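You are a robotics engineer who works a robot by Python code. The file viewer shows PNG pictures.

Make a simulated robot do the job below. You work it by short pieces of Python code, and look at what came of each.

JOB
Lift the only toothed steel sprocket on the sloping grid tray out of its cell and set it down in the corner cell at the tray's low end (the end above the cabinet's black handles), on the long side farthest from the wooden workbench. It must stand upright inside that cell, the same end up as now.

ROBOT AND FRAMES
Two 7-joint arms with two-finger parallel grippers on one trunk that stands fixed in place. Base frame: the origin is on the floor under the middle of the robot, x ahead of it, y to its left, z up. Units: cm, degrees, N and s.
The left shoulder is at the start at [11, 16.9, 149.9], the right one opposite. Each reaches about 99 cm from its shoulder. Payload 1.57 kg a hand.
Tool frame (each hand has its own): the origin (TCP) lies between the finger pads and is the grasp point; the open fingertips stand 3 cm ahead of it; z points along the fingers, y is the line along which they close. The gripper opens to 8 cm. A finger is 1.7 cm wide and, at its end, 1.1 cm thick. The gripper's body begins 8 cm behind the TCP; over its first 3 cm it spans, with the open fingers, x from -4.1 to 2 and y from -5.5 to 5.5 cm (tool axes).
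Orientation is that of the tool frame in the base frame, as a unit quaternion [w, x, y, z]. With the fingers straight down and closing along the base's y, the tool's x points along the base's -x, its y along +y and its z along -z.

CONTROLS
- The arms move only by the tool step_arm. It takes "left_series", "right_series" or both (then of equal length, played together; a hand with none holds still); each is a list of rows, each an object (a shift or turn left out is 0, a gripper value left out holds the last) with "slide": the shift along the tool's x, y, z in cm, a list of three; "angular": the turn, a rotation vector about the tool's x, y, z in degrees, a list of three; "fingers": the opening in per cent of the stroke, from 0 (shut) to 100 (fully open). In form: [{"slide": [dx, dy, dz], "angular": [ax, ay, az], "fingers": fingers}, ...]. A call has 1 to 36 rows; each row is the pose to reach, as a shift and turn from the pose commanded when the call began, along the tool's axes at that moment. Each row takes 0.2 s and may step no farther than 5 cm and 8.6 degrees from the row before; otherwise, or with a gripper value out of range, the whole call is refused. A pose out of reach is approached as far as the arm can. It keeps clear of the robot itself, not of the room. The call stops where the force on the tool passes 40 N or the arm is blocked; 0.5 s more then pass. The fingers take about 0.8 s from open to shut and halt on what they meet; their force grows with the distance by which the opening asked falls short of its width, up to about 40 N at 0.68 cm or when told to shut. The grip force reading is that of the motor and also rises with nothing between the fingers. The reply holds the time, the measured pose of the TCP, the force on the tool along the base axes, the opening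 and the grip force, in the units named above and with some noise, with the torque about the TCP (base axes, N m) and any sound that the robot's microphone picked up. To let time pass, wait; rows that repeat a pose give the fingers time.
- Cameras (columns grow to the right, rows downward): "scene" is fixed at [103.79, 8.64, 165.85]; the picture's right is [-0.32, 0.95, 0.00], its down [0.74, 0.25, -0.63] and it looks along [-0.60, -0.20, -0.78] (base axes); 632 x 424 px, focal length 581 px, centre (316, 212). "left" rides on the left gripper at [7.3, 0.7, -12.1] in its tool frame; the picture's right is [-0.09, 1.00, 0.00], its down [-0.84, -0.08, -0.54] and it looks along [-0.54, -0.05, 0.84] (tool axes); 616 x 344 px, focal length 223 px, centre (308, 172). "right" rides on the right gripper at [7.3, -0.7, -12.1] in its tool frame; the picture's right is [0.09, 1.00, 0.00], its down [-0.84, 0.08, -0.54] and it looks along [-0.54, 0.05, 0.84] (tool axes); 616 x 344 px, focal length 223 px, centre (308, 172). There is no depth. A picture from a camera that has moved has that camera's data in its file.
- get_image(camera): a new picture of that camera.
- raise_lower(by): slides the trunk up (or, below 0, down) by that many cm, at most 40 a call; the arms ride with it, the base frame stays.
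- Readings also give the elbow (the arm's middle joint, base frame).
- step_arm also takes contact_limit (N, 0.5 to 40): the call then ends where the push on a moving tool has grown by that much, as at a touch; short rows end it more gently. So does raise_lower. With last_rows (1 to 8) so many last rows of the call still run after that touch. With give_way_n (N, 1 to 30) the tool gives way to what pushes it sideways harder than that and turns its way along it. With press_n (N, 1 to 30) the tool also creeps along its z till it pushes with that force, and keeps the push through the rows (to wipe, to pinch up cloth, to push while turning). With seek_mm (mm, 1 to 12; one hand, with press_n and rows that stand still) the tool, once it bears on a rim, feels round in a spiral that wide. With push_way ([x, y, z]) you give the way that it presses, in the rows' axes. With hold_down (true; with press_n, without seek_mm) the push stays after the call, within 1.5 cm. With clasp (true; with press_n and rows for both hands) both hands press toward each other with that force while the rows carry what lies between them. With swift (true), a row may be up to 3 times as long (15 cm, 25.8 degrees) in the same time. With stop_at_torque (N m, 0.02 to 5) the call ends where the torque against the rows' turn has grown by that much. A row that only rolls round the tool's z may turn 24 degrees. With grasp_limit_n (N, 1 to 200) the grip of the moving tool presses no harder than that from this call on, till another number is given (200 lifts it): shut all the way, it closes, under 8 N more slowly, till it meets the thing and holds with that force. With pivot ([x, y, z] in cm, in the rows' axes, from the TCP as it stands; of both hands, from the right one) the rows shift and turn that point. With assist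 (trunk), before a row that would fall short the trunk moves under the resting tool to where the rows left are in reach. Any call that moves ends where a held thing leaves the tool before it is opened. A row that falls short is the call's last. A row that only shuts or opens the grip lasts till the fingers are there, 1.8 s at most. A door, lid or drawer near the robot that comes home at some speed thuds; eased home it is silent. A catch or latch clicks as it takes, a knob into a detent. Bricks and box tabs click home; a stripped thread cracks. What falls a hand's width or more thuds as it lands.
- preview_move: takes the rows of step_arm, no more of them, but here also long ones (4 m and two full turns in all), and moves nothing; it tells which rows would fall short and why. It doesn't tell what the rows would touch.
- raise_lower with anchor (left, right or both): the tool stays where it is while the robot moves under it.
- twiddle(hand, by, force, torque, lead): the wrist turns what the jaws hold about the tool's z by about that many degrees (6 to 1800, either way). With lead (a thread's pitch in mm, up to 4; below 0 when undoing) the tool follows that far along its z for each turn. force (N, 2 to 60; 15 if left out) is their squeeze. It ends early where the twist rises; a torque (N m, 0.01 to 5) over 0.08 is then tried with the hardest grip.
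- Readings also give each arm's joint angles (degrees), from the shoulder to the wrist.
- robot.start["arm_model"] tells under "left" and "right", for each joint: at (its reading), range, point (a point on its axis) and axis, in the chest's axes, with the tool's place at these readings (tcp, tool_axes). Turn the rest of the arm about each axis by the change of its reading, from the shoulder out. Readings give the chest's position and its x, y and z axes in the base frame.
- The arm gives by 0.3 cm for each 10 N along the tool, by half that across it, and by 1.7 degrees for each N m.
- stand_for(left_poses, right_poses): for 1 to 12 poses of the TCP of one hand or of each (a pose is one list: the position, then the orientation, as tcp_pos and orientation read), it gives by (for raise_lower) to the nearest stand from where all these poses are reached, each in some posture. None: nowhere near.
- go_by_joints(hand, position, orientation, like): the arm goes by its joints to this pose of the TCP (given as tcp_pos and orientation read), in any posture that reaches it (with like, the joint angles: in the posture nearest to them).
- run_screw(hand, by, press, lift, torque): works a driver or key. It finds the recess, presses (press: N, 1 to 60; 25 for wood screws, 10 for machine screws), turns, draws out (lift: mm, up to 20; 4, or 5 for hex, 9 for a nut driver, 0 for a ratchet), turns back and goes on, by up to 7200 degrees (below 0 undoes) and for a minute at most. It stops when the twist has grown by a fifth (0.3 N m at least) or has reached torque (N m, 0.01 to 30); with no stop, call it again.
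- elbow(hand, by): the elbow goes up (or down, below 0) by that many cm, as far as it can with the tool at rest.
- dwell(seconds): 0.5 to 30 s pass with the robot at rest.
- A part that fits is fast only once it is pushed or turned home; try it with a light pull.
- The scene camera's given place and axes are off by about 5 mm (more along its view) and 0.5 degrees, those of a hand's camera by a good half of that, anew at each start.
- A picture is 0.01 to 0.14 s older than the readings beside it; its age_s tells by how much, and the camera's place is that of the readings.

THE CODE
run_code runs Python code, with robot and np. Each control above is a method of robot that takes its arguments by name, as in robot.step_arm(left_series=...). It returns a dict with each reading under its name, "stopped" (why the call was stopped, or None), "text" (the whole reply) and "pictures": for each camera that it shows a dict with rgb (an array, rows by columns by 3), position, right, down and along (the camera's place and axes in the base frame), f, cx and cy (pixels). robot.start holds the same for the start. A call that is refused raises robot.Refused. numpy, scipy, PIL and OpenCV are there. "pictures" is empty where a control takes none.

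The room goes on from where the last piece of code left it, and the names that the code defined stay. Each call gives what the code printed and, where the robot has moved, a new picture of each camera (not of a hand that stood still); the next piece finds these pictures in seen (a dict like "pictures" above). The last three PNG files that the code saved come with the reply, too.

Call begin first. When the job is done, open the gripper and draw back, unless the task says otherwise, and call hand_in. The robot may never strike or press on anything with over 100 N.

Request:
begin()

```text
The code runs in /workdir/runs/start0.
clock: 0.0
left_tcp_pos: [65.76, 21.3, 121.16]
left_orientation: [-0.001, -0.001, 1.0, 0.0]
left_force: [-0.1, 0.0, -0.5]
left_torque: [-0.02, 0.0, -0.01]
left_finger_gap: 8.0
left_grip_force: 0.0
left_joint angles: [52.0, 34.5, -30.2, 5.7, 13.5, -39.6, 14.3]
left_elbow: [46.35, 25.84, 143.05]
right_tcp_pos: [63.71, -34.45, 125.08]
right_orientation: [0.001, 0.0, 1.0, 0.0]
right_force: [-0.8, 0.3, 0.2]
right_torque: [0.0, 0.01, -0.02]
right_finger_gap: 8.0
right_grip_force: 0.0
right_joint angles: [61.7, 37.3, -26.6, 4.3, 20.0, -39.6, -0.3]
right_elbow: [44.08, -34.27, 146.87]
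trunk travel left (down, up): [-81.3, 7.7]
chest position: [0.35, -0.01, 141.31]
chest axes: [[1.0, 0.0, -0.0033], [0.0, 1.0, 0.0003], [0.0033, -0.0003, 1.0]]
at 0 s; pictures: scene, right, left
```

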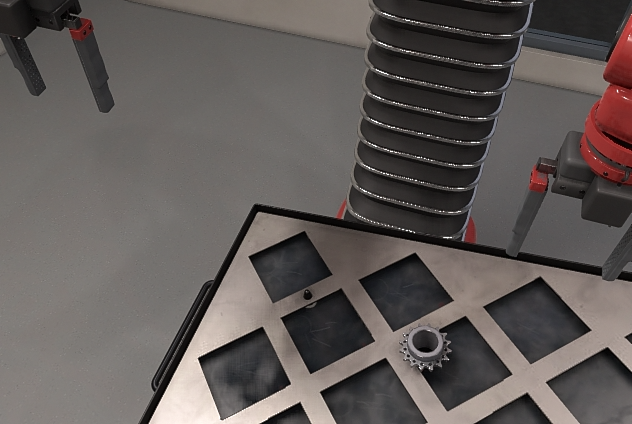

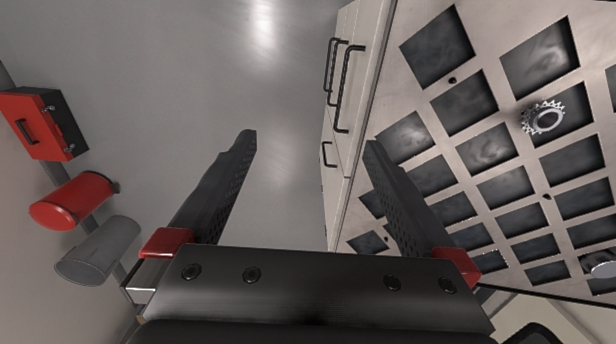

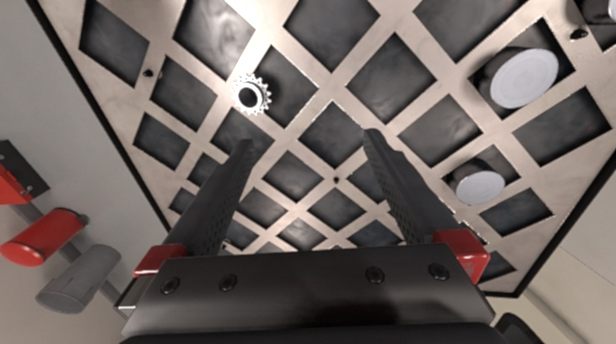

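```python
from PIL import Image
import cv2, json
print(robot.start.keys())
P=robot.start['pictures']
for k,v in P.items():
    print(k,{a:(b if a!='rgb' else b.shape) for a,b in v.items()})
    Image.fromarray(v['rgb']).resize((v['rgb'].shape[1]*2,v['rgb'].shape[0]*2),Image.LANCZOS).save(f'{k}0.png')
print(robot.start['arm_model'])
```

```text
dict_keys(['stopped', 'text', 'clock', 'left_tcp_pos', 'left_orientation', 'left_force', 'left_torque', 'left_finger_gap', 'left_grip_force', 'left_joint angles', 'left_elbow', 'right_tcp_pos', 'right_orientation', 'right_force', 'right_torque', 'right_finger_gap', 'right_grip_force', 'right_joint angles', 'right_elbow', 'trunk travel left (down, up)', 'chest position', 'chest axes', 'pictures', 'arm_model'])
scene {'position': array([103.79,   8.64, 165.85]), 'right': array([-0.3167,  0.9485,  0.    ]), 'down': array([ 0.7363,  0.2458, -0.6304]), 'along': array([-0.598 , -0.1997, -0.7762]), 'f': 580.8, 'cx': 316.0, 'cy': 212.0, 'age_s': 0.041, 'rgb': (424, 632, 3)}
right {'position': array([ 56.44, -34.99, 137.39]), 'right': array([-9.100e-02,  9.959e-01,  3.000e-04]), 'down': array([0.8363, 0.0762, 0.543 ]), 'along': array([ 0.5406,  0.0497, -0.8398]), 'f': 222.9, 'cx': 308.0, 'cy': 172.0, 'age_s': 0.023, 'rgb': (344, 616, 3)}
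left {'position': array([ 58.46,  21.98, 133.54]), 'right': array([9.040e-02, 9.959e-01, 2.000e-04]), 'down': array([ 0.8373, -0.0761,  0.5413]), 'along': array([ 0.5391, -0.0487, -0.8408]), 'f': 222.9, 'cx': 308.0, 'cy': 172.0, 'age_s': 0.015, 'rgb': (344, 616, 3)}
{'left': {'at': [52.01, 34.54, -30.18, 5.7, 13.51, -39.61, 14.35], 'range': [[-141.0, 141.0], [-24.0, 37.0], [-36.0, 36.0], [-17.0, 37.0], [-164.0, 164.0], [-39.0, 39.0], [-172.0, 172.0]], 'point': [[10.51, 16.98, 8.59], [15.88, 23.79, -6.7], [24.58, 30.23, -4.14], [46.27, 26.07, 1.87], [51.14, 24.83, 4.67], [64.83, 21.35, 1.86], [64.86, 21.35, -4.14]], 'axis': [[-0.0033, 0.0003, 1.0], [2.3644, -1.8465, 0.0083], [-0.2963, -0.3707, 1.9429], [-0.5178, -3.8808, -0.8193], [-0.8466, 0.2157, -0.4865], [-0.7394, -2.9075, -0.0022], [-0.0052, 0.0006, 1.0]], 'slides': [False, False, False, False, False, False, False], 'tcp': [64.94, 21.34, -19.64], 'tool_axes': [[-1.0, -0.0014, -0.0052], [-0.0014, 1.0, -0.0006], [0.0052, -0.0006, -1.0]]}, 'right': {'at': [61.66, 37.28, -26.65, 4.31, 20.01, -39.64, -0.34], 'range': [[-141.0, 141.0], [-24.0, 37.0], [-36.0, 36.0], [-17.0, 37.0], [-164.0, 164.0], [-39.0, 39.0], [-172.0, 172.0]], 'point': [[10.51, -16.89, 8.6], [14.85, -24.85, -6.0], [21.91, -32.53, -1.92], [43.53, -34.14, 5.63], [48.55, -34.17, 8.45], [62.67, -34.26, 5.7], [62.72, -34.26, -0.3]], 'axis': [[0.0033, -0.0003, -1.0], [-2.6403, -1.4243, -0.0082], [0.3594, -0.6556, -1.855], [-0.6952, -3.7544, 1.1922], [0.8713, -0.0055, 0.4906], [-0.0188, -2.9999, -0.0005], [0.0079, 0.0001, -1.0]], 'slides': [False, False, False, False, False, False, False], 'tcp': [62.84, -34.26, -15.8], 'tool_axes': [[-1.0, 0.0003, -0.0079], [0.0003, 1.0, 0.0001], [0.0079, 0.0001, -1.0]]}}
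at 0 s; pictures: scene0.png, right0.png, left0.png
```

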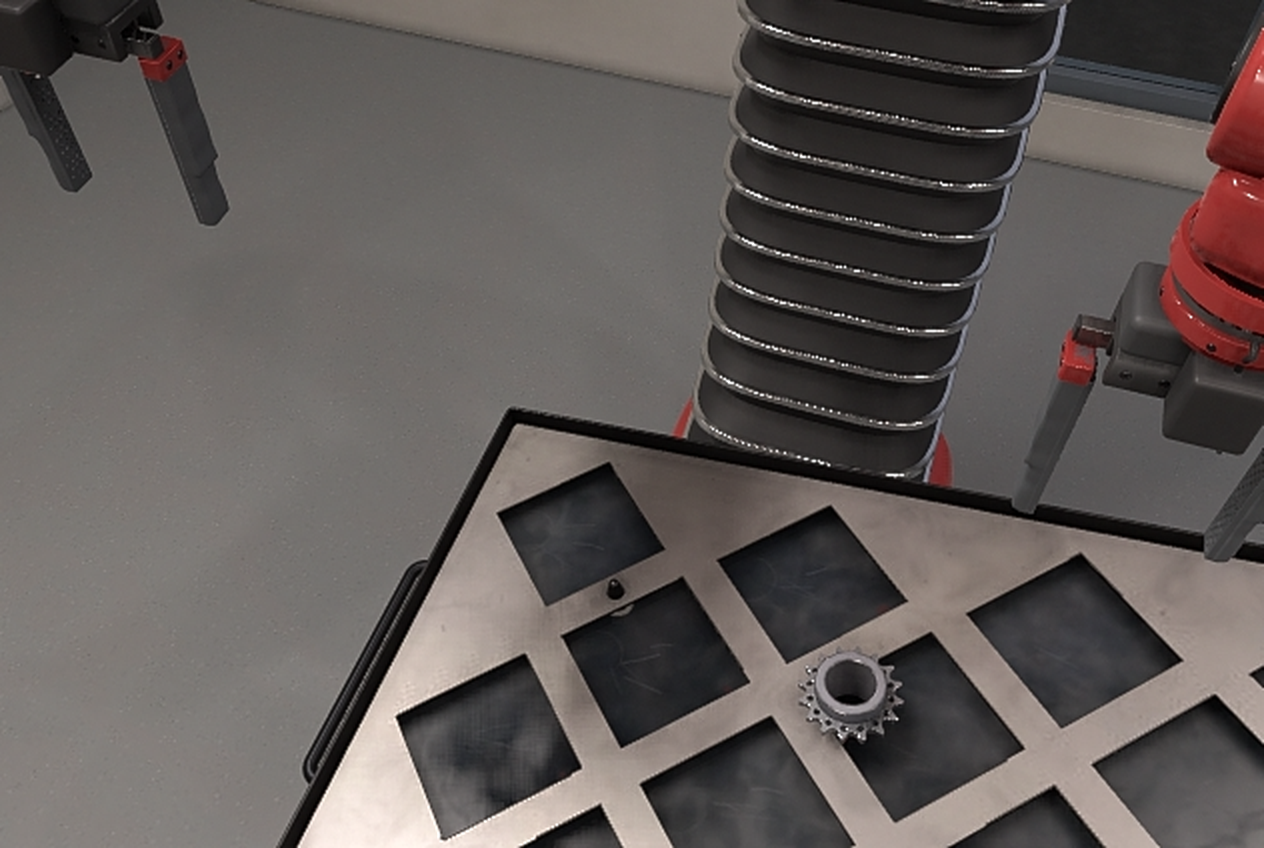

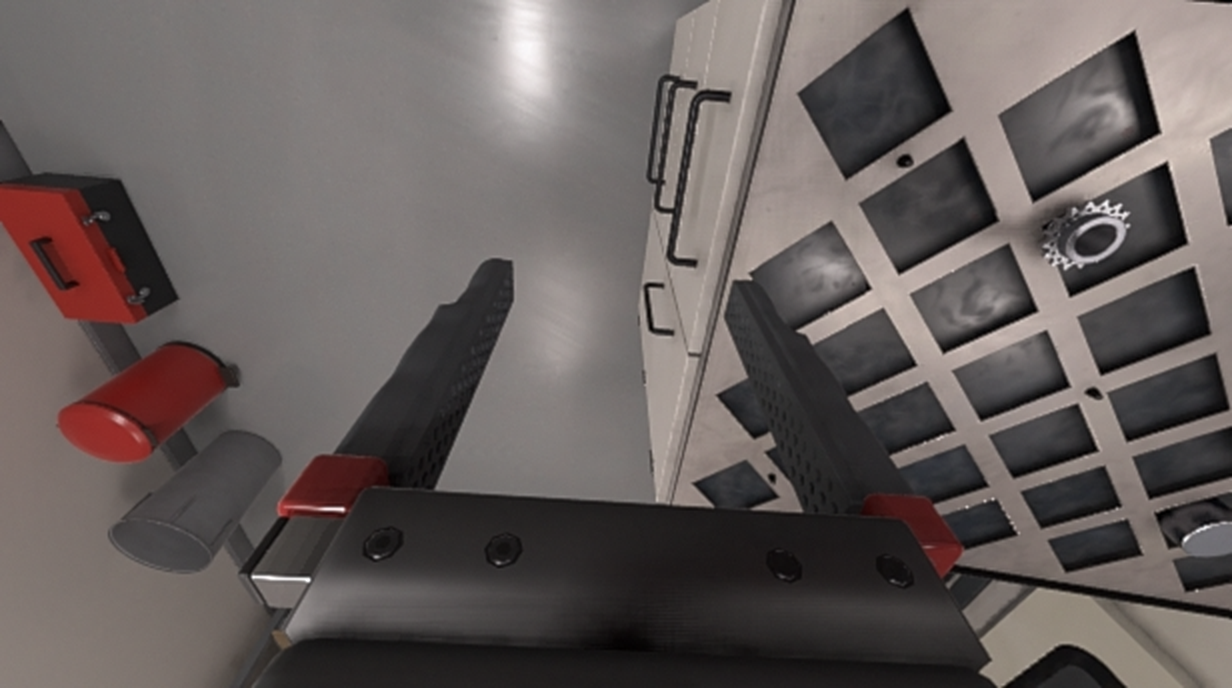

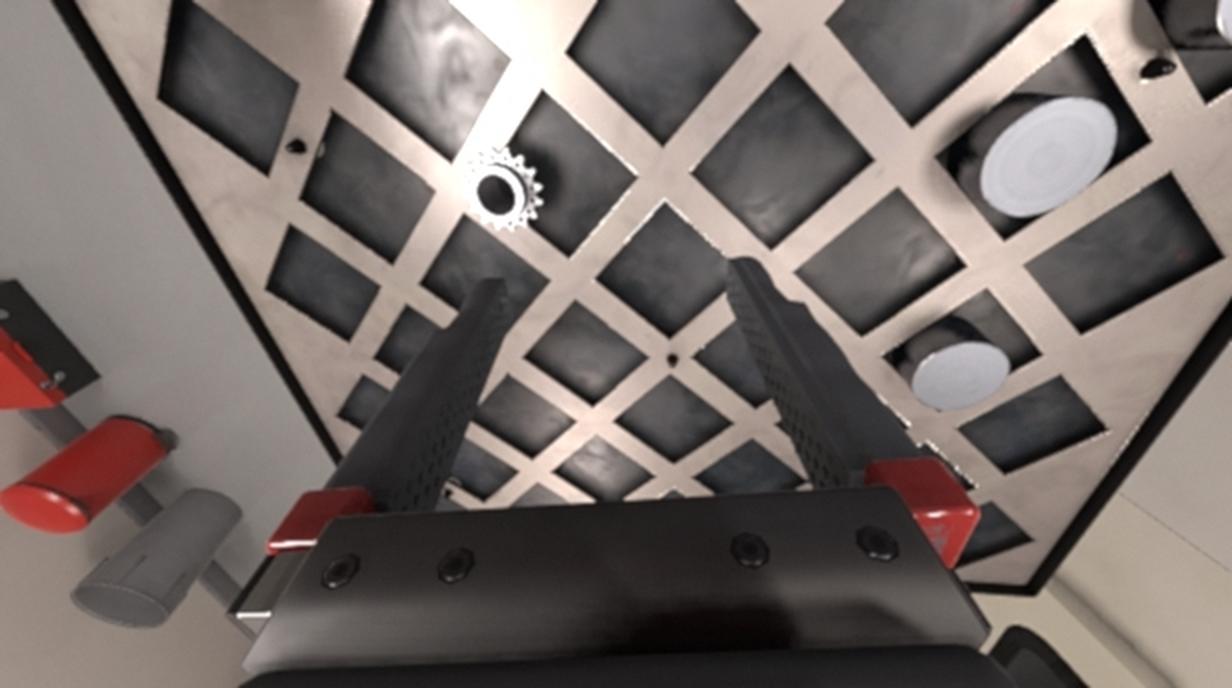

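```python
from scipy.spatial.transform import Rotation as Rot
def q2R(q): return Rot.from_quat([q[1],q[2],q[3],q[0]])
def R2q(R):
    q=R.as_quat(); return [float(q[3]),float(q[0]),float(q[1]),float(q[2])]
state={'last':robot.start}
cmd={h:(np.array(robot.start[h+'_tcp_pos'],float),q2R(robot.start[h+'_orientation'])) for h in('left','right')}
def pose(h,r=None):
    r=r or state['last']
    return np.array(r[h+'_tcp_pos'],float),q2R(r[h+'_orientation'])
def mkrows(p0,R0,p1,R1,step=2.5,astep=5.0,fingers=None,n=None):
    d=R0.inv().apply(np.array(p1)-p0); rv=(R0.inv()*R1).as_rotvec(degrees=True)
    if n is None: n=int(max(1,np.ceil(np.linalg.norm(d)/step),np.ceil(np.linalg.norm(rv)/astep)))
    rows=[]
    for i in range(1,n+1):
        row={'slide':[float(x) for x in d*i/n],'angular':[float(x) for x in rv*i/n]}
        if fingers is not None: row['fingers']=fingers
        rows.append(row)
    return rows
def brief(r,h):
    print('t',r['clock'],'stop',r['stopped'],h,r[h+'_tcp_pos'],r[h+'_orientation'],'F',r[h+'_force'],'T',r[h+'_torque'],'gap',r[h+'_finger_gap'],'grip',r[h+'_grip_force'],'J',r[h+'_joint angles'],'elb',r[h+'_elbow'])
def move(h,p1,R1=None,step=2.5,astep=5.0,fingers=None,**kw):
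    p0,R0=pose(h)
    if R1 is None: R1=R0
    rows=mkrows(p0,R0,p1,R1,step,astep,fingers)
    assert len(rows)<=36,len(rows)
    r=robot.step_arm(**{h+'_series':rows},**kw); state['last']=r; brief(r,h); return r
def prev(h,p1,R1=None):
    p0,R0=pose(h)
    if R1 is None: R1=R0
    rows=mkrows(p0,R0,p1,R1,4,8)
    r=robot.preview_move(**{h+'_series':rows}); print(r['text']); return r
def save(pic,name,s=2,box=None):
    im=Image.fromarray(pic['rgb'])
    if box: im=im.crop(box)
    im.resize((int(im.width*s),int(im.height*s)),Image.LANCZOS).save(name)
def ray(pic,u,v):
    d=np.array(pic['along'])+np.array(pic['right'])*(u-pic['cx'])/pic['f']+np.array(pic['down'])*(v-pic['cy'])/pic['f']
    return np.array(pic['position'],float),d/np.linalg.norm(d)
def proj(pic,X):
    d=np.array(X,float)-np.array(pic['position'])
    z=d@np.array(pic['along'])
    return np.stack([pic['cx']+pic['f']*(d@np.array(pic['right']))/z,pic['cy']+pic['f']*(d@np.array(pic['down']))/z],-1)
def tri(obs):
    A=np.zeros((3,3));b=np.zeros(3)
    for pic,u,v in obs:
        o,d=ray(pic,u,v);M=np.eye(3)-np.outer(d,d);A+=M;b+=M@o
    X=np.linalg.solve(A,b)
    return X,[np.round(proj(pic,X)-[u,v],1) for pic,u,v in obs]
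S,Rr,L=P['scene'],P['right'],P['left']
print('sprocket top',tri([(S,424.5,341),(Rr,547,120),(L,248,96.5)]))
print('pin',tri([(S,307.5,294),(Rr,452.5,80),(L,148,73)]))
for a,b,c in [((249,256.5),(399.5,46),(79,48.5)),((332,274),(475,55.5),(149,42.5)),((273.5,302.5),(423.5,89.5),(134,88))]:
    print(tri([(S,*a),(Rr,*b),(L,*c)]))
Rdown=q2R([0,0,1,0])
p,R=pose('right')
prev('right',p+[0,0,8],Rot.from_euler('y',-70,degrees=True)*Rdown)
```

```text
sprocket top (array([66.74865068, 11.27227077, 96.77526574]), [array([1.3, 1.6]), array([ 0.6, -0.6]), array([-1.6,  0.1])])
pin (array([62.23918811, -6.47420031, 91.82866765]), [array([0.5, 2.1]), array([ 0.5, -0.2]), array([-2.2, -0.9])])
(array([ 57.63390666, -17.7899709 ,  89.93803483]), [array([0.9, 2.2]), array([ 0.2, -0.4]), array([-2.9, -0.8])])
(array([57.81330234, -4.1520116 , 91.77505784]), [array([0.1, 2.4]), array([ 0.9, -0.3]), array([-2.4, -1.4])])
(array([ 64.60210084, -10.92384267,  90.85741538]), [array([0.8, 1.9]), array([ 0.3, -0.3]), array([-2. , -0.4])])
right hand would fall short: row 3, 4, 5, 6, 7, 8, 9 (row 3: joint 3, 6 at its end (1 is at the shoulder); short by 1.0 cm and 10.0 degrees; another posture of the arm reaches the last pose; with assist the robot looks for a place from which the rows are in reach)
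at 0 s; pictures: scene
```

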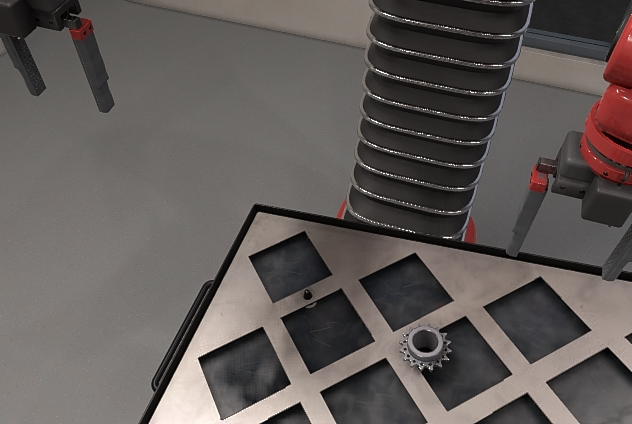

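```python
p,R=pose('right')
R1=Rot.from_euler('y',-65,degrees=True)*Rdown
w=p-R.apply([0,0,20]); p1=w+R1.apply([0,0,20])
print(p1)
r=prev('right',p1,R1)
if 'short' not in r['text']:
    r=move('right',p1,R1)
    save(r['pictures']['right'],'a.png')
```

```text
[ 81.79615578 -34.45       136.62759477]
every row is in reach
t 3.2 stop None right [81.57, -34.52, 136.58] [0.535, -0.001, 0.845, 0.001] F [0.3, -0.8, 0.4] T [0.01, 0.0, -0.02] gap 8.0 grip 0.1 J [57.0, 24.7, -28.9, 15.3, -5.5, -25.8, -11.0] elb [44.1, -31.23, 134.98]
Traceback (most recent call last):
  File "code3", line 9, in <module>
    save(r['pictures']['right'],'a.png')
         ~~~~~~~~~~~~~^^^^^^^^^
KeyError: 'right'
at 3 s; pictures: scene, right
```

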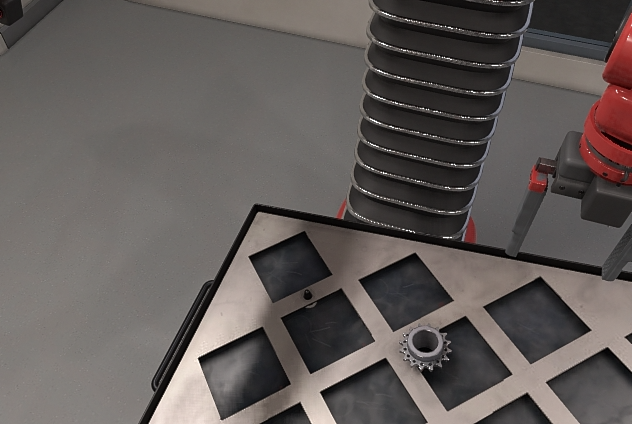

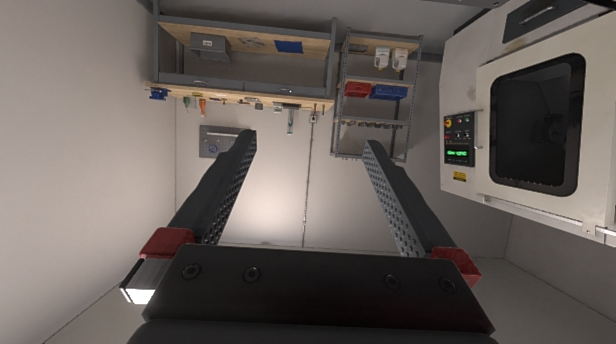

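```python
def img(c):
    r=robot.get_image(camera=c); return r['pictures'][c]
def save180(pic,name,s=2):
    im=Image.fromarray(pic['rgb'][::-1,::-1].copy()); im.resize((int(im.width*s),int(im.height*s)),Image.LANCZOS).save(name)
V={}
V['room']=seen['right']; save180(V['room'],'a.png')
p,R=pose('right')
R1=Rot.from_euler('z',25,degrees=True)*Rot.from_euler('y',-25,degrees=True)*Rdown
w=p-R.apply([0,0,20]); p1=w+R1.apply([0,0,20])
print(p1)
r=prev('right',p1,R1)
if 'short' not in r['text']:
    r=move('right',p1,R1)
    V['r1']=img('right'); save180(V['r1'],'b.png')
```

```text
[ 71.15204019 -31.00306219 127.00768869]
every row is in reach
t 6.4 stop None right [71.26, -30.61, 127.11] [0.215, -0.209, 0.953, 0.046] F [0.0, -0.2, -0.2] T [0.05, 0.0, -0.01] gap 8.0 grip 0.0 J [64.1, 31.6, -28.4, 9.5, 17.7, -35.8, -22.7] elb [43.17, -35.17, 141.88]
at 6 s; pictures: scene, right, a.png, b.png
```

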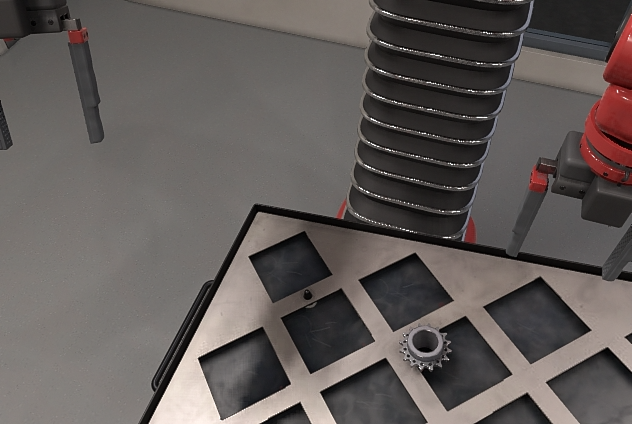

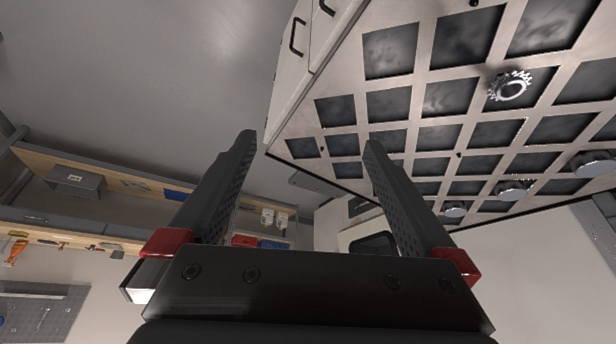

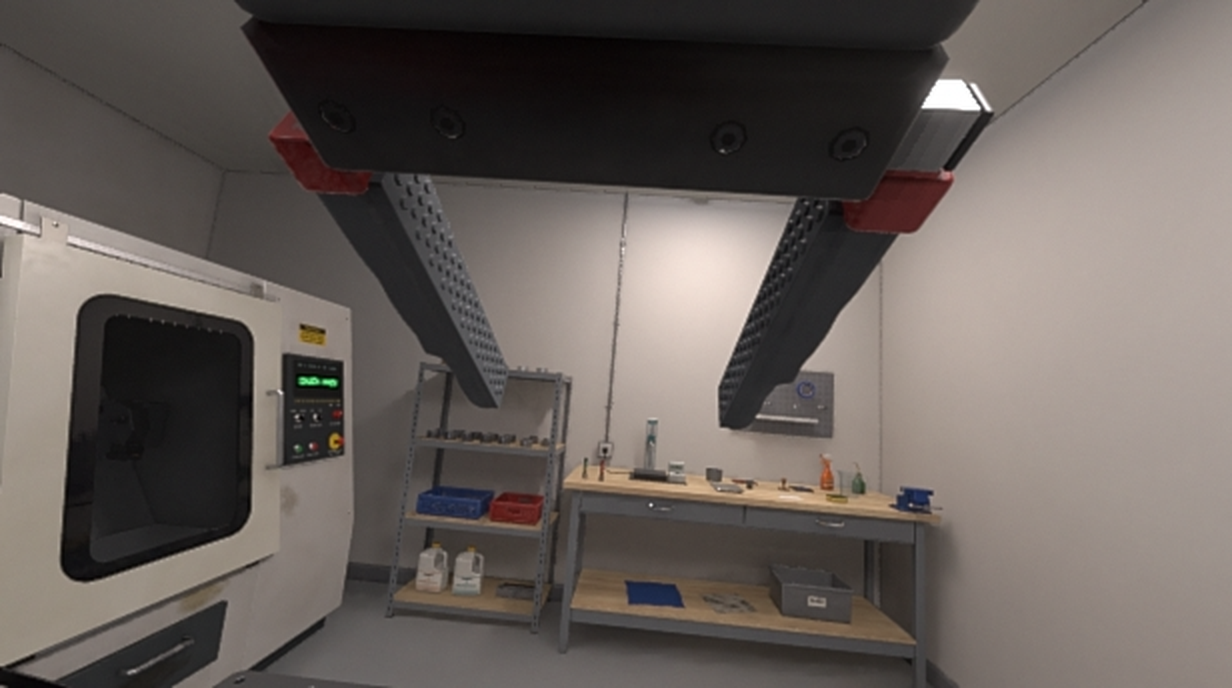

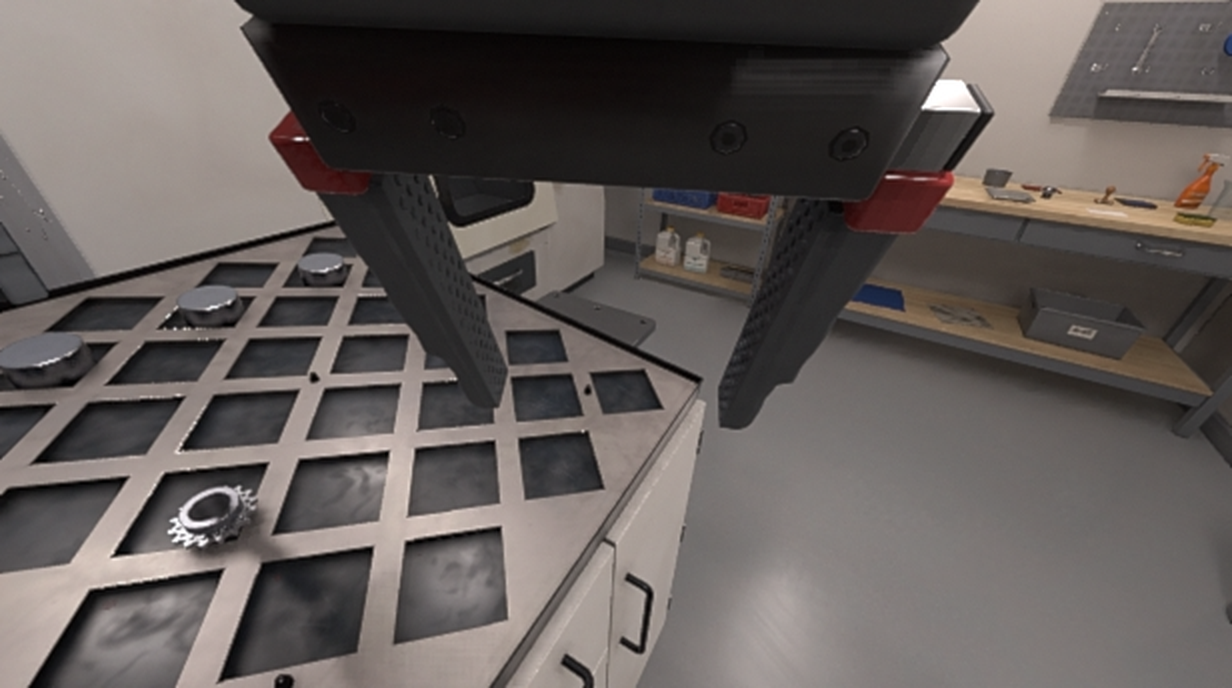

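```python
save(S,'s.png',6,(380,300,520,424))
r=prev('left',[66,12,110],Rdown)
if 'short' not in r['text']:
    r=move('left',[66,12,110],Rdown)
    V['l1']=img('left'); save(V['l1'],'b.png')
    u,v=proj(V['l1'],[66.7,11.3,96]).astype(int)
    save(V['l1'],'c.png',8,(u-60,v-50,u+60,v+50))
```

```text
every row is in reach
t 8.1 stop None left [65.75, 11.89, 110.1] [-0.001, -0.001, 1.0, 0.0] F [0.9, -0.2, 0.5] T [0.01, 0.0, 0.01] gap 8.0 grip 0.1 J [46.3, 33.3, -34.2, 0.9, 9.3, -32.4, 23.0] elb [47.33, 19.44, 137.83]
at 8 s; pictures: scene, left, s.png, b.png, c.png
```

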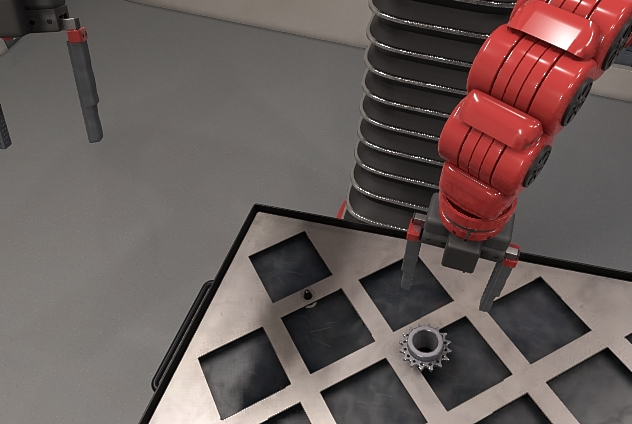

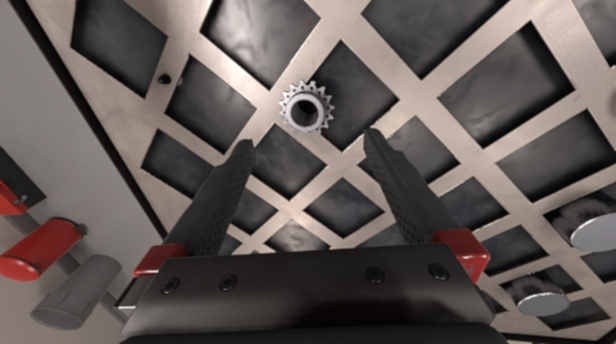

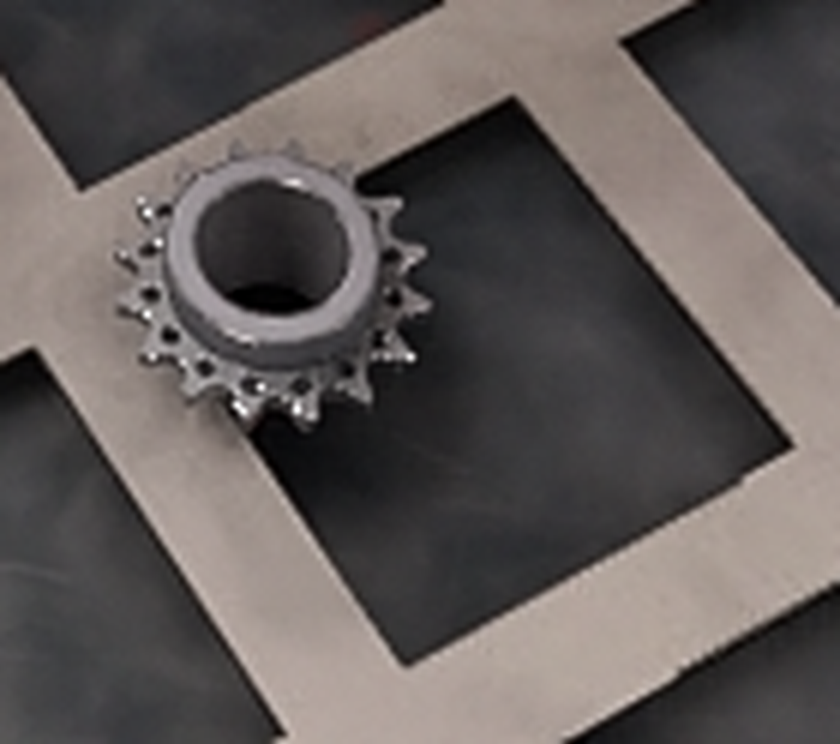

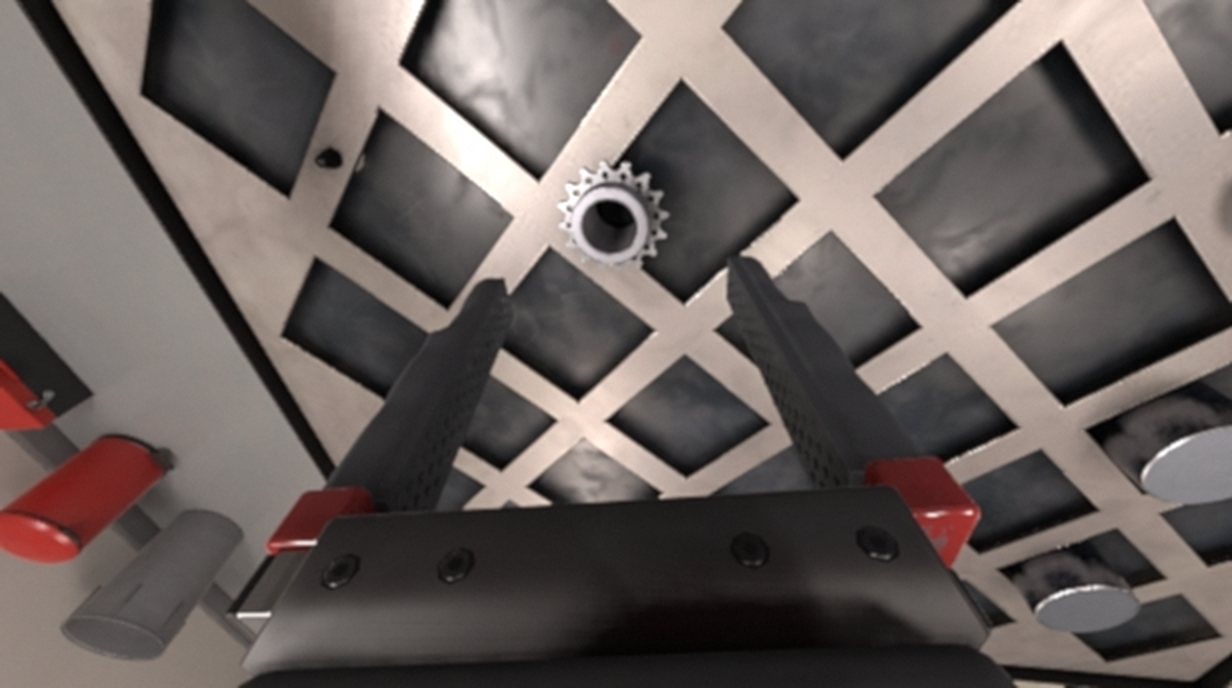

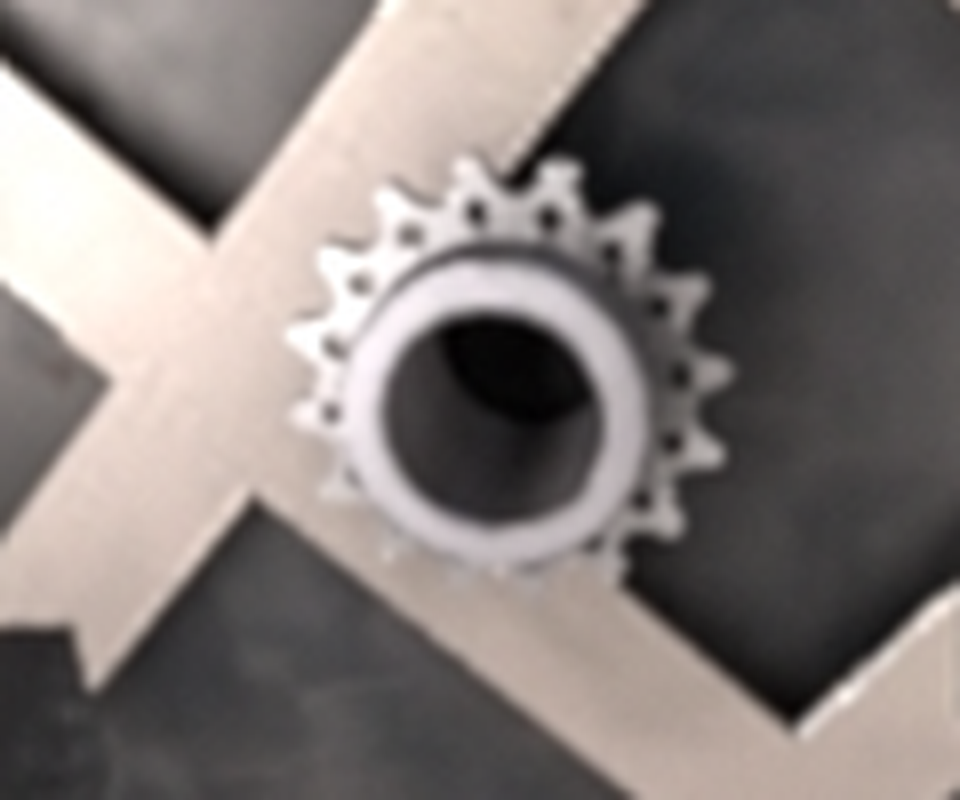

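```python
R1=Rot.from_euler('y',-25,degrees=True)*Rdown
r=prev('left',[60,14,105],R1)
if 'short' not in r['text']:
    r=move('left',[60,14,105],R1)
    V['l2']=img('left'); save180(V['l2'],'b.png')
    u,v=proj(V['l2'],[66.7,11.3,95]).astype(int)
    save(V['l2'],'c.png',8,(u-60,v-50,u+60,v+50))
```

```text
left hand would fall short: row 1, 2, 3, 4 (row 1: joint 3 at its end (1 is at the shoulder); short by 1.4 cm and 5.0 degrees; another posture of the arm reaches the last pose; with assist the robot looks for a place from which the rows are in reach)
at 8 s; pictures: scene
```

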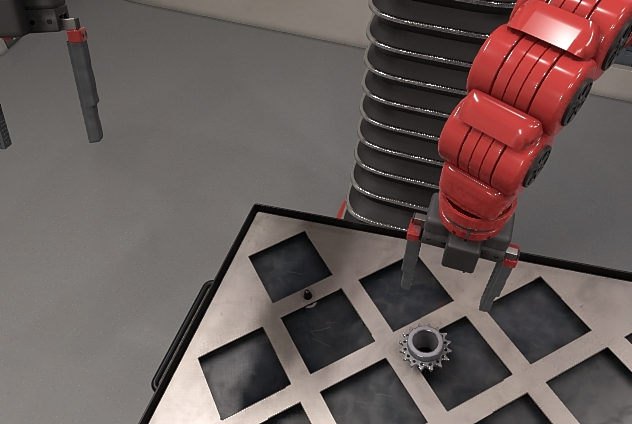

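```python
AM=robot.start['arm_model']
def fk(h,q,chest=None):
    m=AM[h]; dq=np.radians(np.array(q)-np.array(m['at']))
    R=Rot.identity(); t=np.zeros(3); pts=[]
    for i in range(7):
        p=np.array(m['point'][i]); a=np.array(m['axis'][i])
        pts.append(R.apply(p)+t)
        Ri=Rot.from_rotvec(a*dq[i]); ti=p-Ri.apply(p)
        t=R.apply(ti)+t; R=R*Ri
    tcp=R.apply(m['tcp'])+t; Rt=R*Rot.from_matrix(np.array(m['tool_axes']).T)
    c=np.array(state['last']['chest position']) if chest is None else np.array(chest)
    C=Rot.from_matrix(np.array(state['last']['chest axes']).T)
    return C.apply(tcp)+c, C*Rt, C.apply(np.array(pts))+c
for h in('left','right'):
    p,R,pts=fk(h,state['last'][h+'_joint angles']); print(p,np.round(R2q(R),3),state['last'][h+'_tcp_pos'],state['last'][h+'_orientation'],pts[3])
print(state['last']['chest position'],state['last']['trunk travel left (down, up)'])
from scipy.optimize import least_squares
def ik(h,p,R,q0=None,chest=None,w=0.02):
    rg=np.array(AM[h]['range']); mid=rg.mean(1); half=(rg[:,1]-rg[:,0])/2
    if q0 is None: q0=state['last'][h+'_joint angles']
    q0=np.clip(q0,rg[:,0]+.01,rg[:,1]-.01)
    def f(q):
        pp,RR,_=fk(h,q,chest)
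        return np.r_[pp-p,(RR*R.inv()).as_rotvec(degrees=True)*0.5,w*10*((q-mid)/half)**4]
    s=least_squares(f,q0,bounds=(rg[:,0],rg[:,1]))
    return np.round(s.x,1),round(np.linalg.norm(s.fun[:6]),2),np.round(fk(h,s.x,chest)[2][3],1)
Rt=Rot.from_euler('x',7.7,degrees=True)
for h in('left','right'):
  for dz in (0,7,-10):
    ch=np.array(state['last']['chest position'])+[0,0,dz]
    for p in ([66.7,11,98],[66.7,10,108],[58,-13,104],[58,-12,95]):
        print(h,dz,p,*ik(h,np.array(p),Rt*Rdown,chest=ch))
```

```text
[ 63.11758308  12.76675691 112.1254723 ] [-0. -0.  1. -0.] [65.75, 11.89, 110.1] [-0.001, -0.001, 1.0, 0.0] [ 46.78803902  19.69846297 140.79866645]
[ 71.69950878 -31.95493659 124.83376153] [ 0.215 -0.209  0.953  0.047] [71.39, -30.84, 127.18] [0.215, -0.209, 0.953, 0.046] [ 44.67307001 -36.53805134 139.9373426 ]
[0.39, -0.15, 140.92] [-81.9, 7.1]
left 0 [66.7, 11, 98] [ -3.5  26.9  -2.8  -1.   -8.7 -26.   11. ] 0.0 [ 52.6   9.1 132.2]
left 0 [66.7, 10, 108] [ 13.4  31.7 -16.2  -2.5  -4.6 -28.9  19.2] 0.0 [ 51.4  11.  140.2]
left 0 [58, -13, 104] [-32.7  29.6  -0.2  -1.8  -6.5 -28.6  33.8] 0.0 [ 44.7  -8.5 136.9]
left 0 [58, -12, 95] [-26.3  24.7  -4.3   1.4  -8.7 -28.1  35.9] 0.0 [ 45.3  -7.2 128.4]
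left 7 [66.7, 11, 98] [ -0.9  21.3  -4.7   5.5 -11.8 -29.2  10.1] 0.0 [ 50.6   9.6 129.6]
left 7 [66.7, 10, 108] [-12.   28.3   2.8  -1.4  -7.2 -26.7   7.6] 0.0 [ 52.    7.5 141.5]
left 7 [58, -13, 104] [-27.3  25.6  -4.3   1.1  -8.2 -28.7  36.5] 0.0 [ 45.1  -7.8 136.9]
left 7 [58, -12, 95] [-25.8  18.8  -4.7   8.6 -11.5 -31.4  33.2] 1.08 [ 42.3  -5.7 125.7]
left -10 [66.7, 11, 98] [ 15.5  31.7 -17.1  -2.5  -4.4 -28.9  18.8] 0.0 [ 51.4  11.9 130.2]
left -10 [66.7, 10, 108] [-25.2  34.5  11.9   0.  -13.4 -34.1  -0.9] 0.0 [ 48.4   6.1 134.8]
left -10 [58, -13, 104] [-42.8  33.4   7.1  -1.4  -9.3 -32.6  27.9] 0.0 [ 42.2  -8.5 133.3]
left -10 [58, -12, 95] [-39.   30.1   5.1  -2.   -6.8 -28.7  29.4] 0.0 [ 44.   -8.5 127.7]
right 0 [66.7, 11, 98] [-16.5  22.9  -3.3   8.4   4.7 -32.7  23.4] 1.07 [ 49.   -0.4 125. ]
right 0 [66.7, 10, 108] [-14.5  29.3  -4.1   2.4   6.8 -31.5  23.3] 0.0 [ 50.7  -0.8 136.3]
right 0 [58, -13, 104] [ 33.3  33.8 -24.9 -10.8  20.1 -18.    4.3] 0.0 [ 50.  -18.8 142.5]
right 0 [58, -12, 95] [ 29.8  27.5 -22.5  -8.4   2.9 -16.4  13.1] 0.0 [ 51.6 -18.8 133.9]
right 7 [66.7, 11, 98] [-16.4  20.4  -3.3   8.4   3.8 -29.6  22.3] 3.1 [ 47.6  -0.9 128. ]
right 7 [66.7, 10, 108] [-15.7  24.   -3.2   8.1   5.3 -33.9  23. ] 0.11 [ 49.8  -0.8 134. ]
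right 7 [58, -13, 104] [ 31.9  28.9 -23.4  -9.    6.5 -16.6  10.8] 0.0 [ 51.4 -19.5 142.9]
right 7 [58, -12, 95] [ 26.1  23.  -18.5  -5.6  -6.3 -16.6  12.9] 0.0 [ 51.5 -18.8 133.9]
right -10 [66.7, 11, 98] [-15.9  28.8  -3.7   3.6   6.6 -32.6  24.3] 0.0 [ 5.050e+01 -1.000e-01  1.253e+02]
right -10 [66.7, 10, 108] [-14.4  33.2  -3.9   2.1   8.7 -34.9  24.6] 0.0 [ 49.8  -1.2 133. ]
right -10 [58, -13, 104] [ 53.2  37.  -36.   -1.6  28.5 -30.2  17.6] 2.36 [ 45.3 -22.4 133.7]
right -10 [58, -12, 95] [ 31.9  34.5 -24.8 -11.   21.8 -18.2   4.3] 0.0 [ 49.8 -17.8 133.4]
at 8 s; pictures: none, as the robot has not moved
```

```python
def prevpath(h,poses):
    p0,R0=pose(h); rows=[]
    for p,R in poses:
        rows.append({'slide':[float(x) for x in R0.inv().apply(np.array(p)-p0)],'angular':[float(x) for x in (R0.inv()*R).as_rotvec(degrees=True)]})
    r=robot.preview_move(**{h+'_series':rows}); print(h,r['text'])
for h in('left','right'):
  for yaw in (0,-45,45):
    Rg=Rt*Rot.from_euler('z',yaw,degrees=True)*Rdown
    print(yaw,end=' ')
    prevpath(h,[([66.7,10,108],Rg),([66.7,11,97],Rg),([66.7,10,106],Rg),([58,-13,103],Rg),([58,-12,94],Rg),([58,-13,106],Rg)])
```

```text
0 left every row is in reach
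-45 left every row is in reach
45 left every row is in reach
0 right right hand would fall short: row 1, 2, 3, 4, 5, 6 (row 1: the arm would meet the other arm; short by 5.3 cm and 4.0 degrees; the last pose is in reach with the trunk moved by 5.0 cm; with assist the robot looks for a place from which the rows are in reach)
-45 right right hand would fall short: row 1, 2, 3, 4, 5, 6 (row 1: the arm would meet the other arm; short by 5.7 cm and 9.0 degrees; the last pose is in reach with the trunk moved by 5.0 cm; with assist the robot looks for a place from which the rows are in reach)
45 right right hand would fall short: row 1, 2, 3, 4, 5, 6 (row 1: the arm would meet the other arm; short by 5.0 cm and 3.0 degrees; the last pose is in reach with the trunk moved by 5.0 cm; with assist the robot looks for a place from which the rows are in reach)
at 8 s; pictures: scene
```

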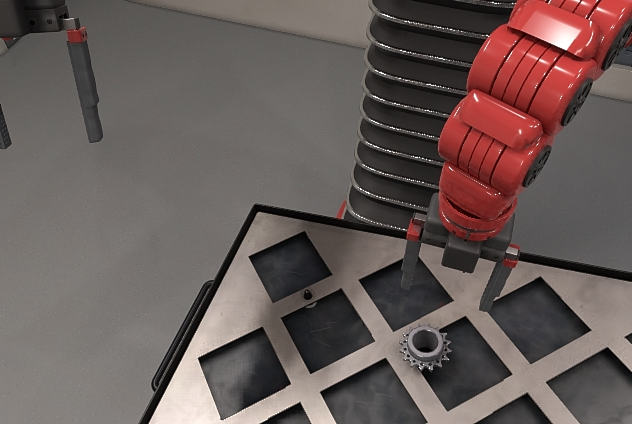

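```python
Rg=Rt*Rdown
for name,p,R in [('l2',[70,19,108],Rg),('l3',[62,9,106],Rot.from_euler('y',-15,degrees=True)*Rg),('l4',[66,0,105],Rg)]:
    r=prev('left',p,R)
    if 'short' in r['text']: continue
    r=move('left',p,R)
    robot.dwell(seconds=0.5)
    V[name]=img('left')
    u,v=proj(V[name],[66.7,11.3,95]).astype(int)
    save(V[name],name+'.png',8,(u-60,v-50,u+60,v+50)); print(name,u,v)
```

```text
every row is in reach
t 10.3 stop None left [70.18, 19.06, 108.23] [0.001, 0.003, 0.998, 0.066] F [-0.1, -0.3, -0.1] T [-0.02, -0.03, -0.01] gap 8.0 grip 0.1 J [31.5, 34.1, -22.7, -2.2, 1.3, -30.5, 12.8] elb [50.91, 19.81, 137.73]
l2 213 83
every row is in reach
t 14.1 stop stopped in row 6 (left hand): the arm was blocked; the commanded pose is now the measured one left [66.55, 14.02, 106.95] [0.049, -0.003, 0.996, 0.069] F [-0.8, -0.2, -0.3] T [0.0, 0.02, -0.03] gap 8.0 grip 0.1 J [45.5, 38.0, -37.3, -4.8, 13.8, -25.5, 25.2] elb [46.93, 17.25, 139.08]
l3 266 103
every row is in reach
t 16.6 stop None left [65.99, -0.04, 105.2] [0.002, 0.0, 0.998, 0.065] F [-1.2, 0.3, 0.6] T [0.0, 0.03, 0.06] gap 8.0 grip 0.0 J [14.4, 31.1, -23.7, -0.4, -4.1, -31.4, 32.8] elb [49.31, 6.8, 134.75]
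l4 399 105
at 17 s; pictures: scene, left, l2.png, l3.png, l4.png
```

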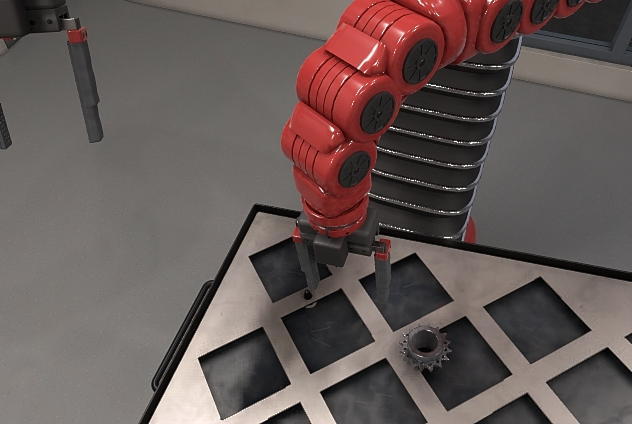

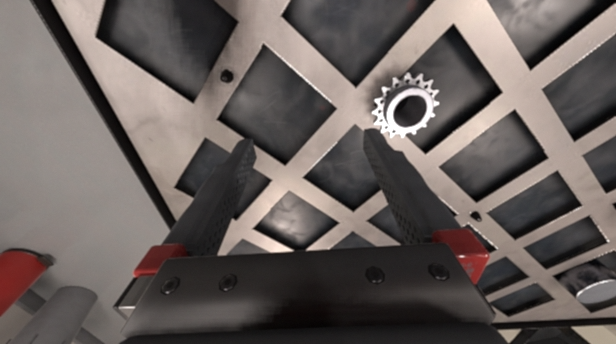

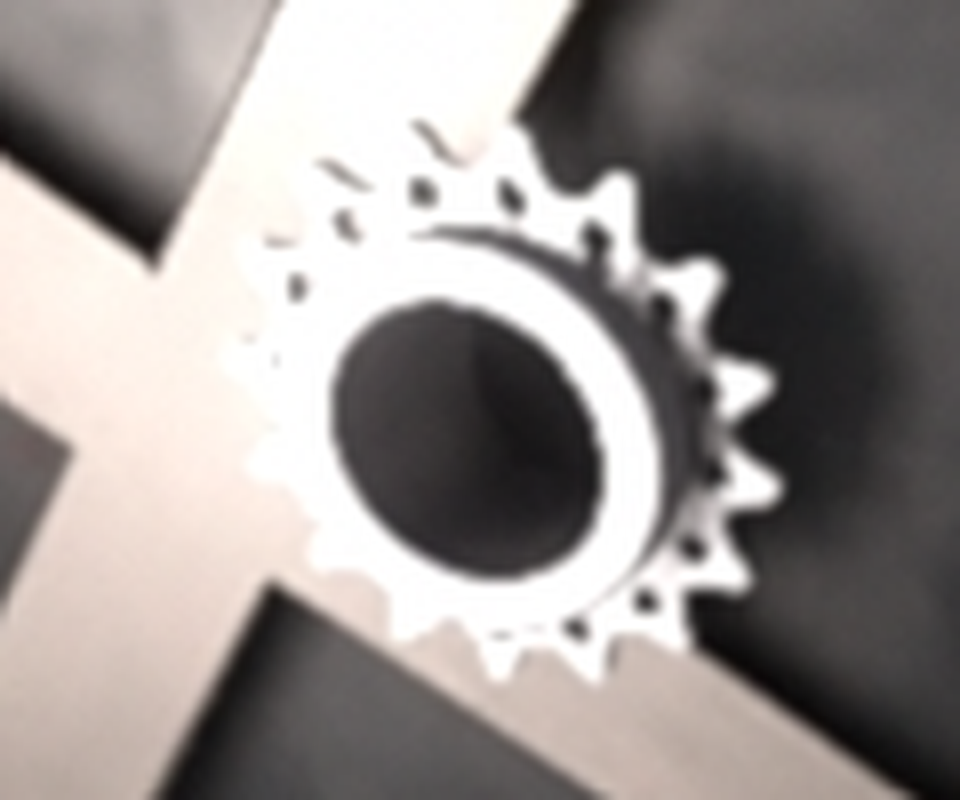

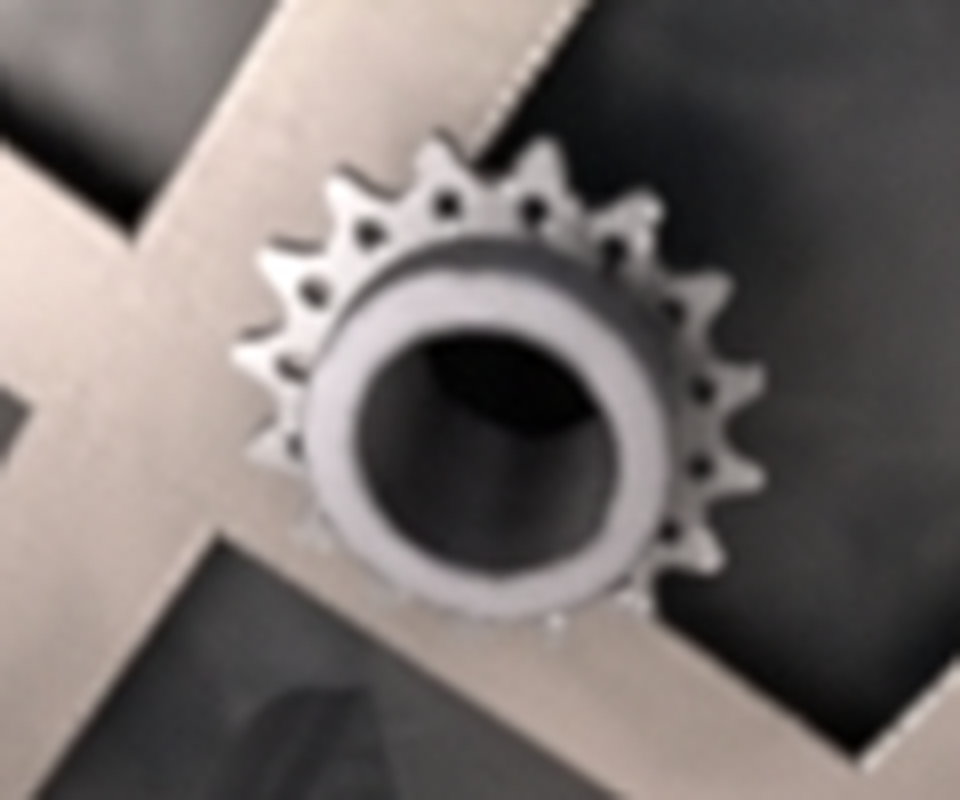

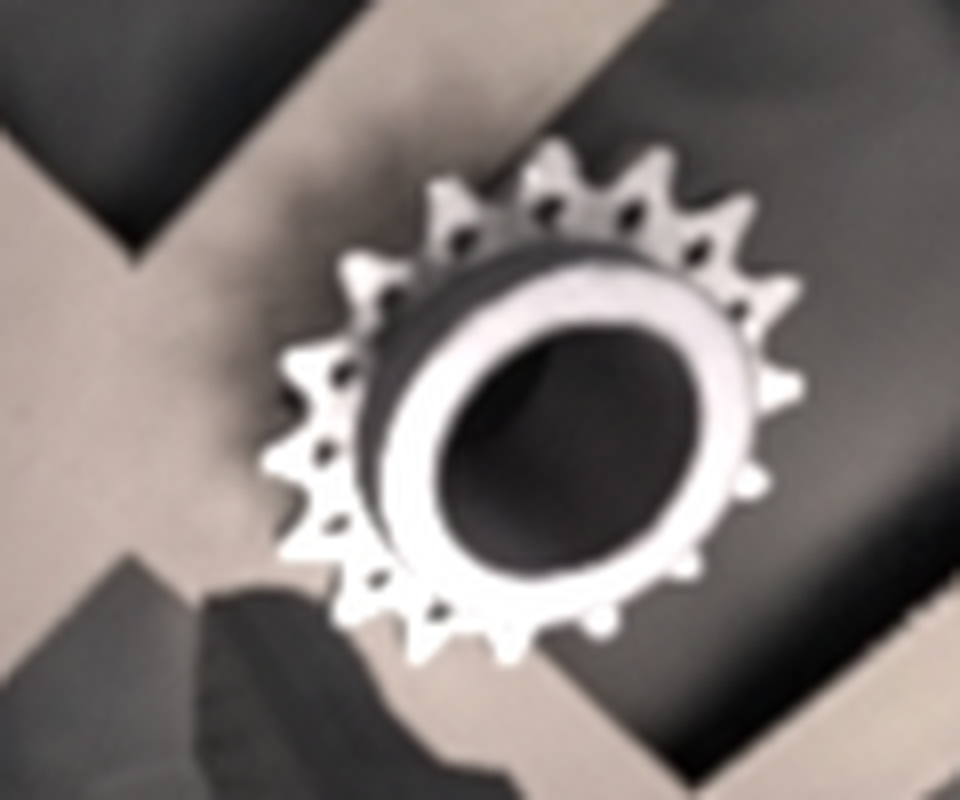

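```python
p=[60,-12,105]
r=prev('left',p,Rg)
if 'short' not in r['text']:
    r=move('left',p,Rg,step=1.5)
    robot.dwell(seconds=0.5)
    V['l5']=img('left'); save(V['l5'],'a.png')
save(V['l4'],'b.png')
```

```text
every row is in reach
t 19.4 stop None left [60.34, -11.97, 104.83] [0.0, 0.0, 0.998, 0.068] F [1.6, 0.3, -0.9] T [0.02, 0.05, 0.03] gap 8.0 grip 0.1 J [-1.3, 30.3, -22.0, -0.4, -4.9, -31.5, 45.1] elb [45.94, -2.09, 134.78]
at 20 s; pictures: scene, left, a.png, b.png
```

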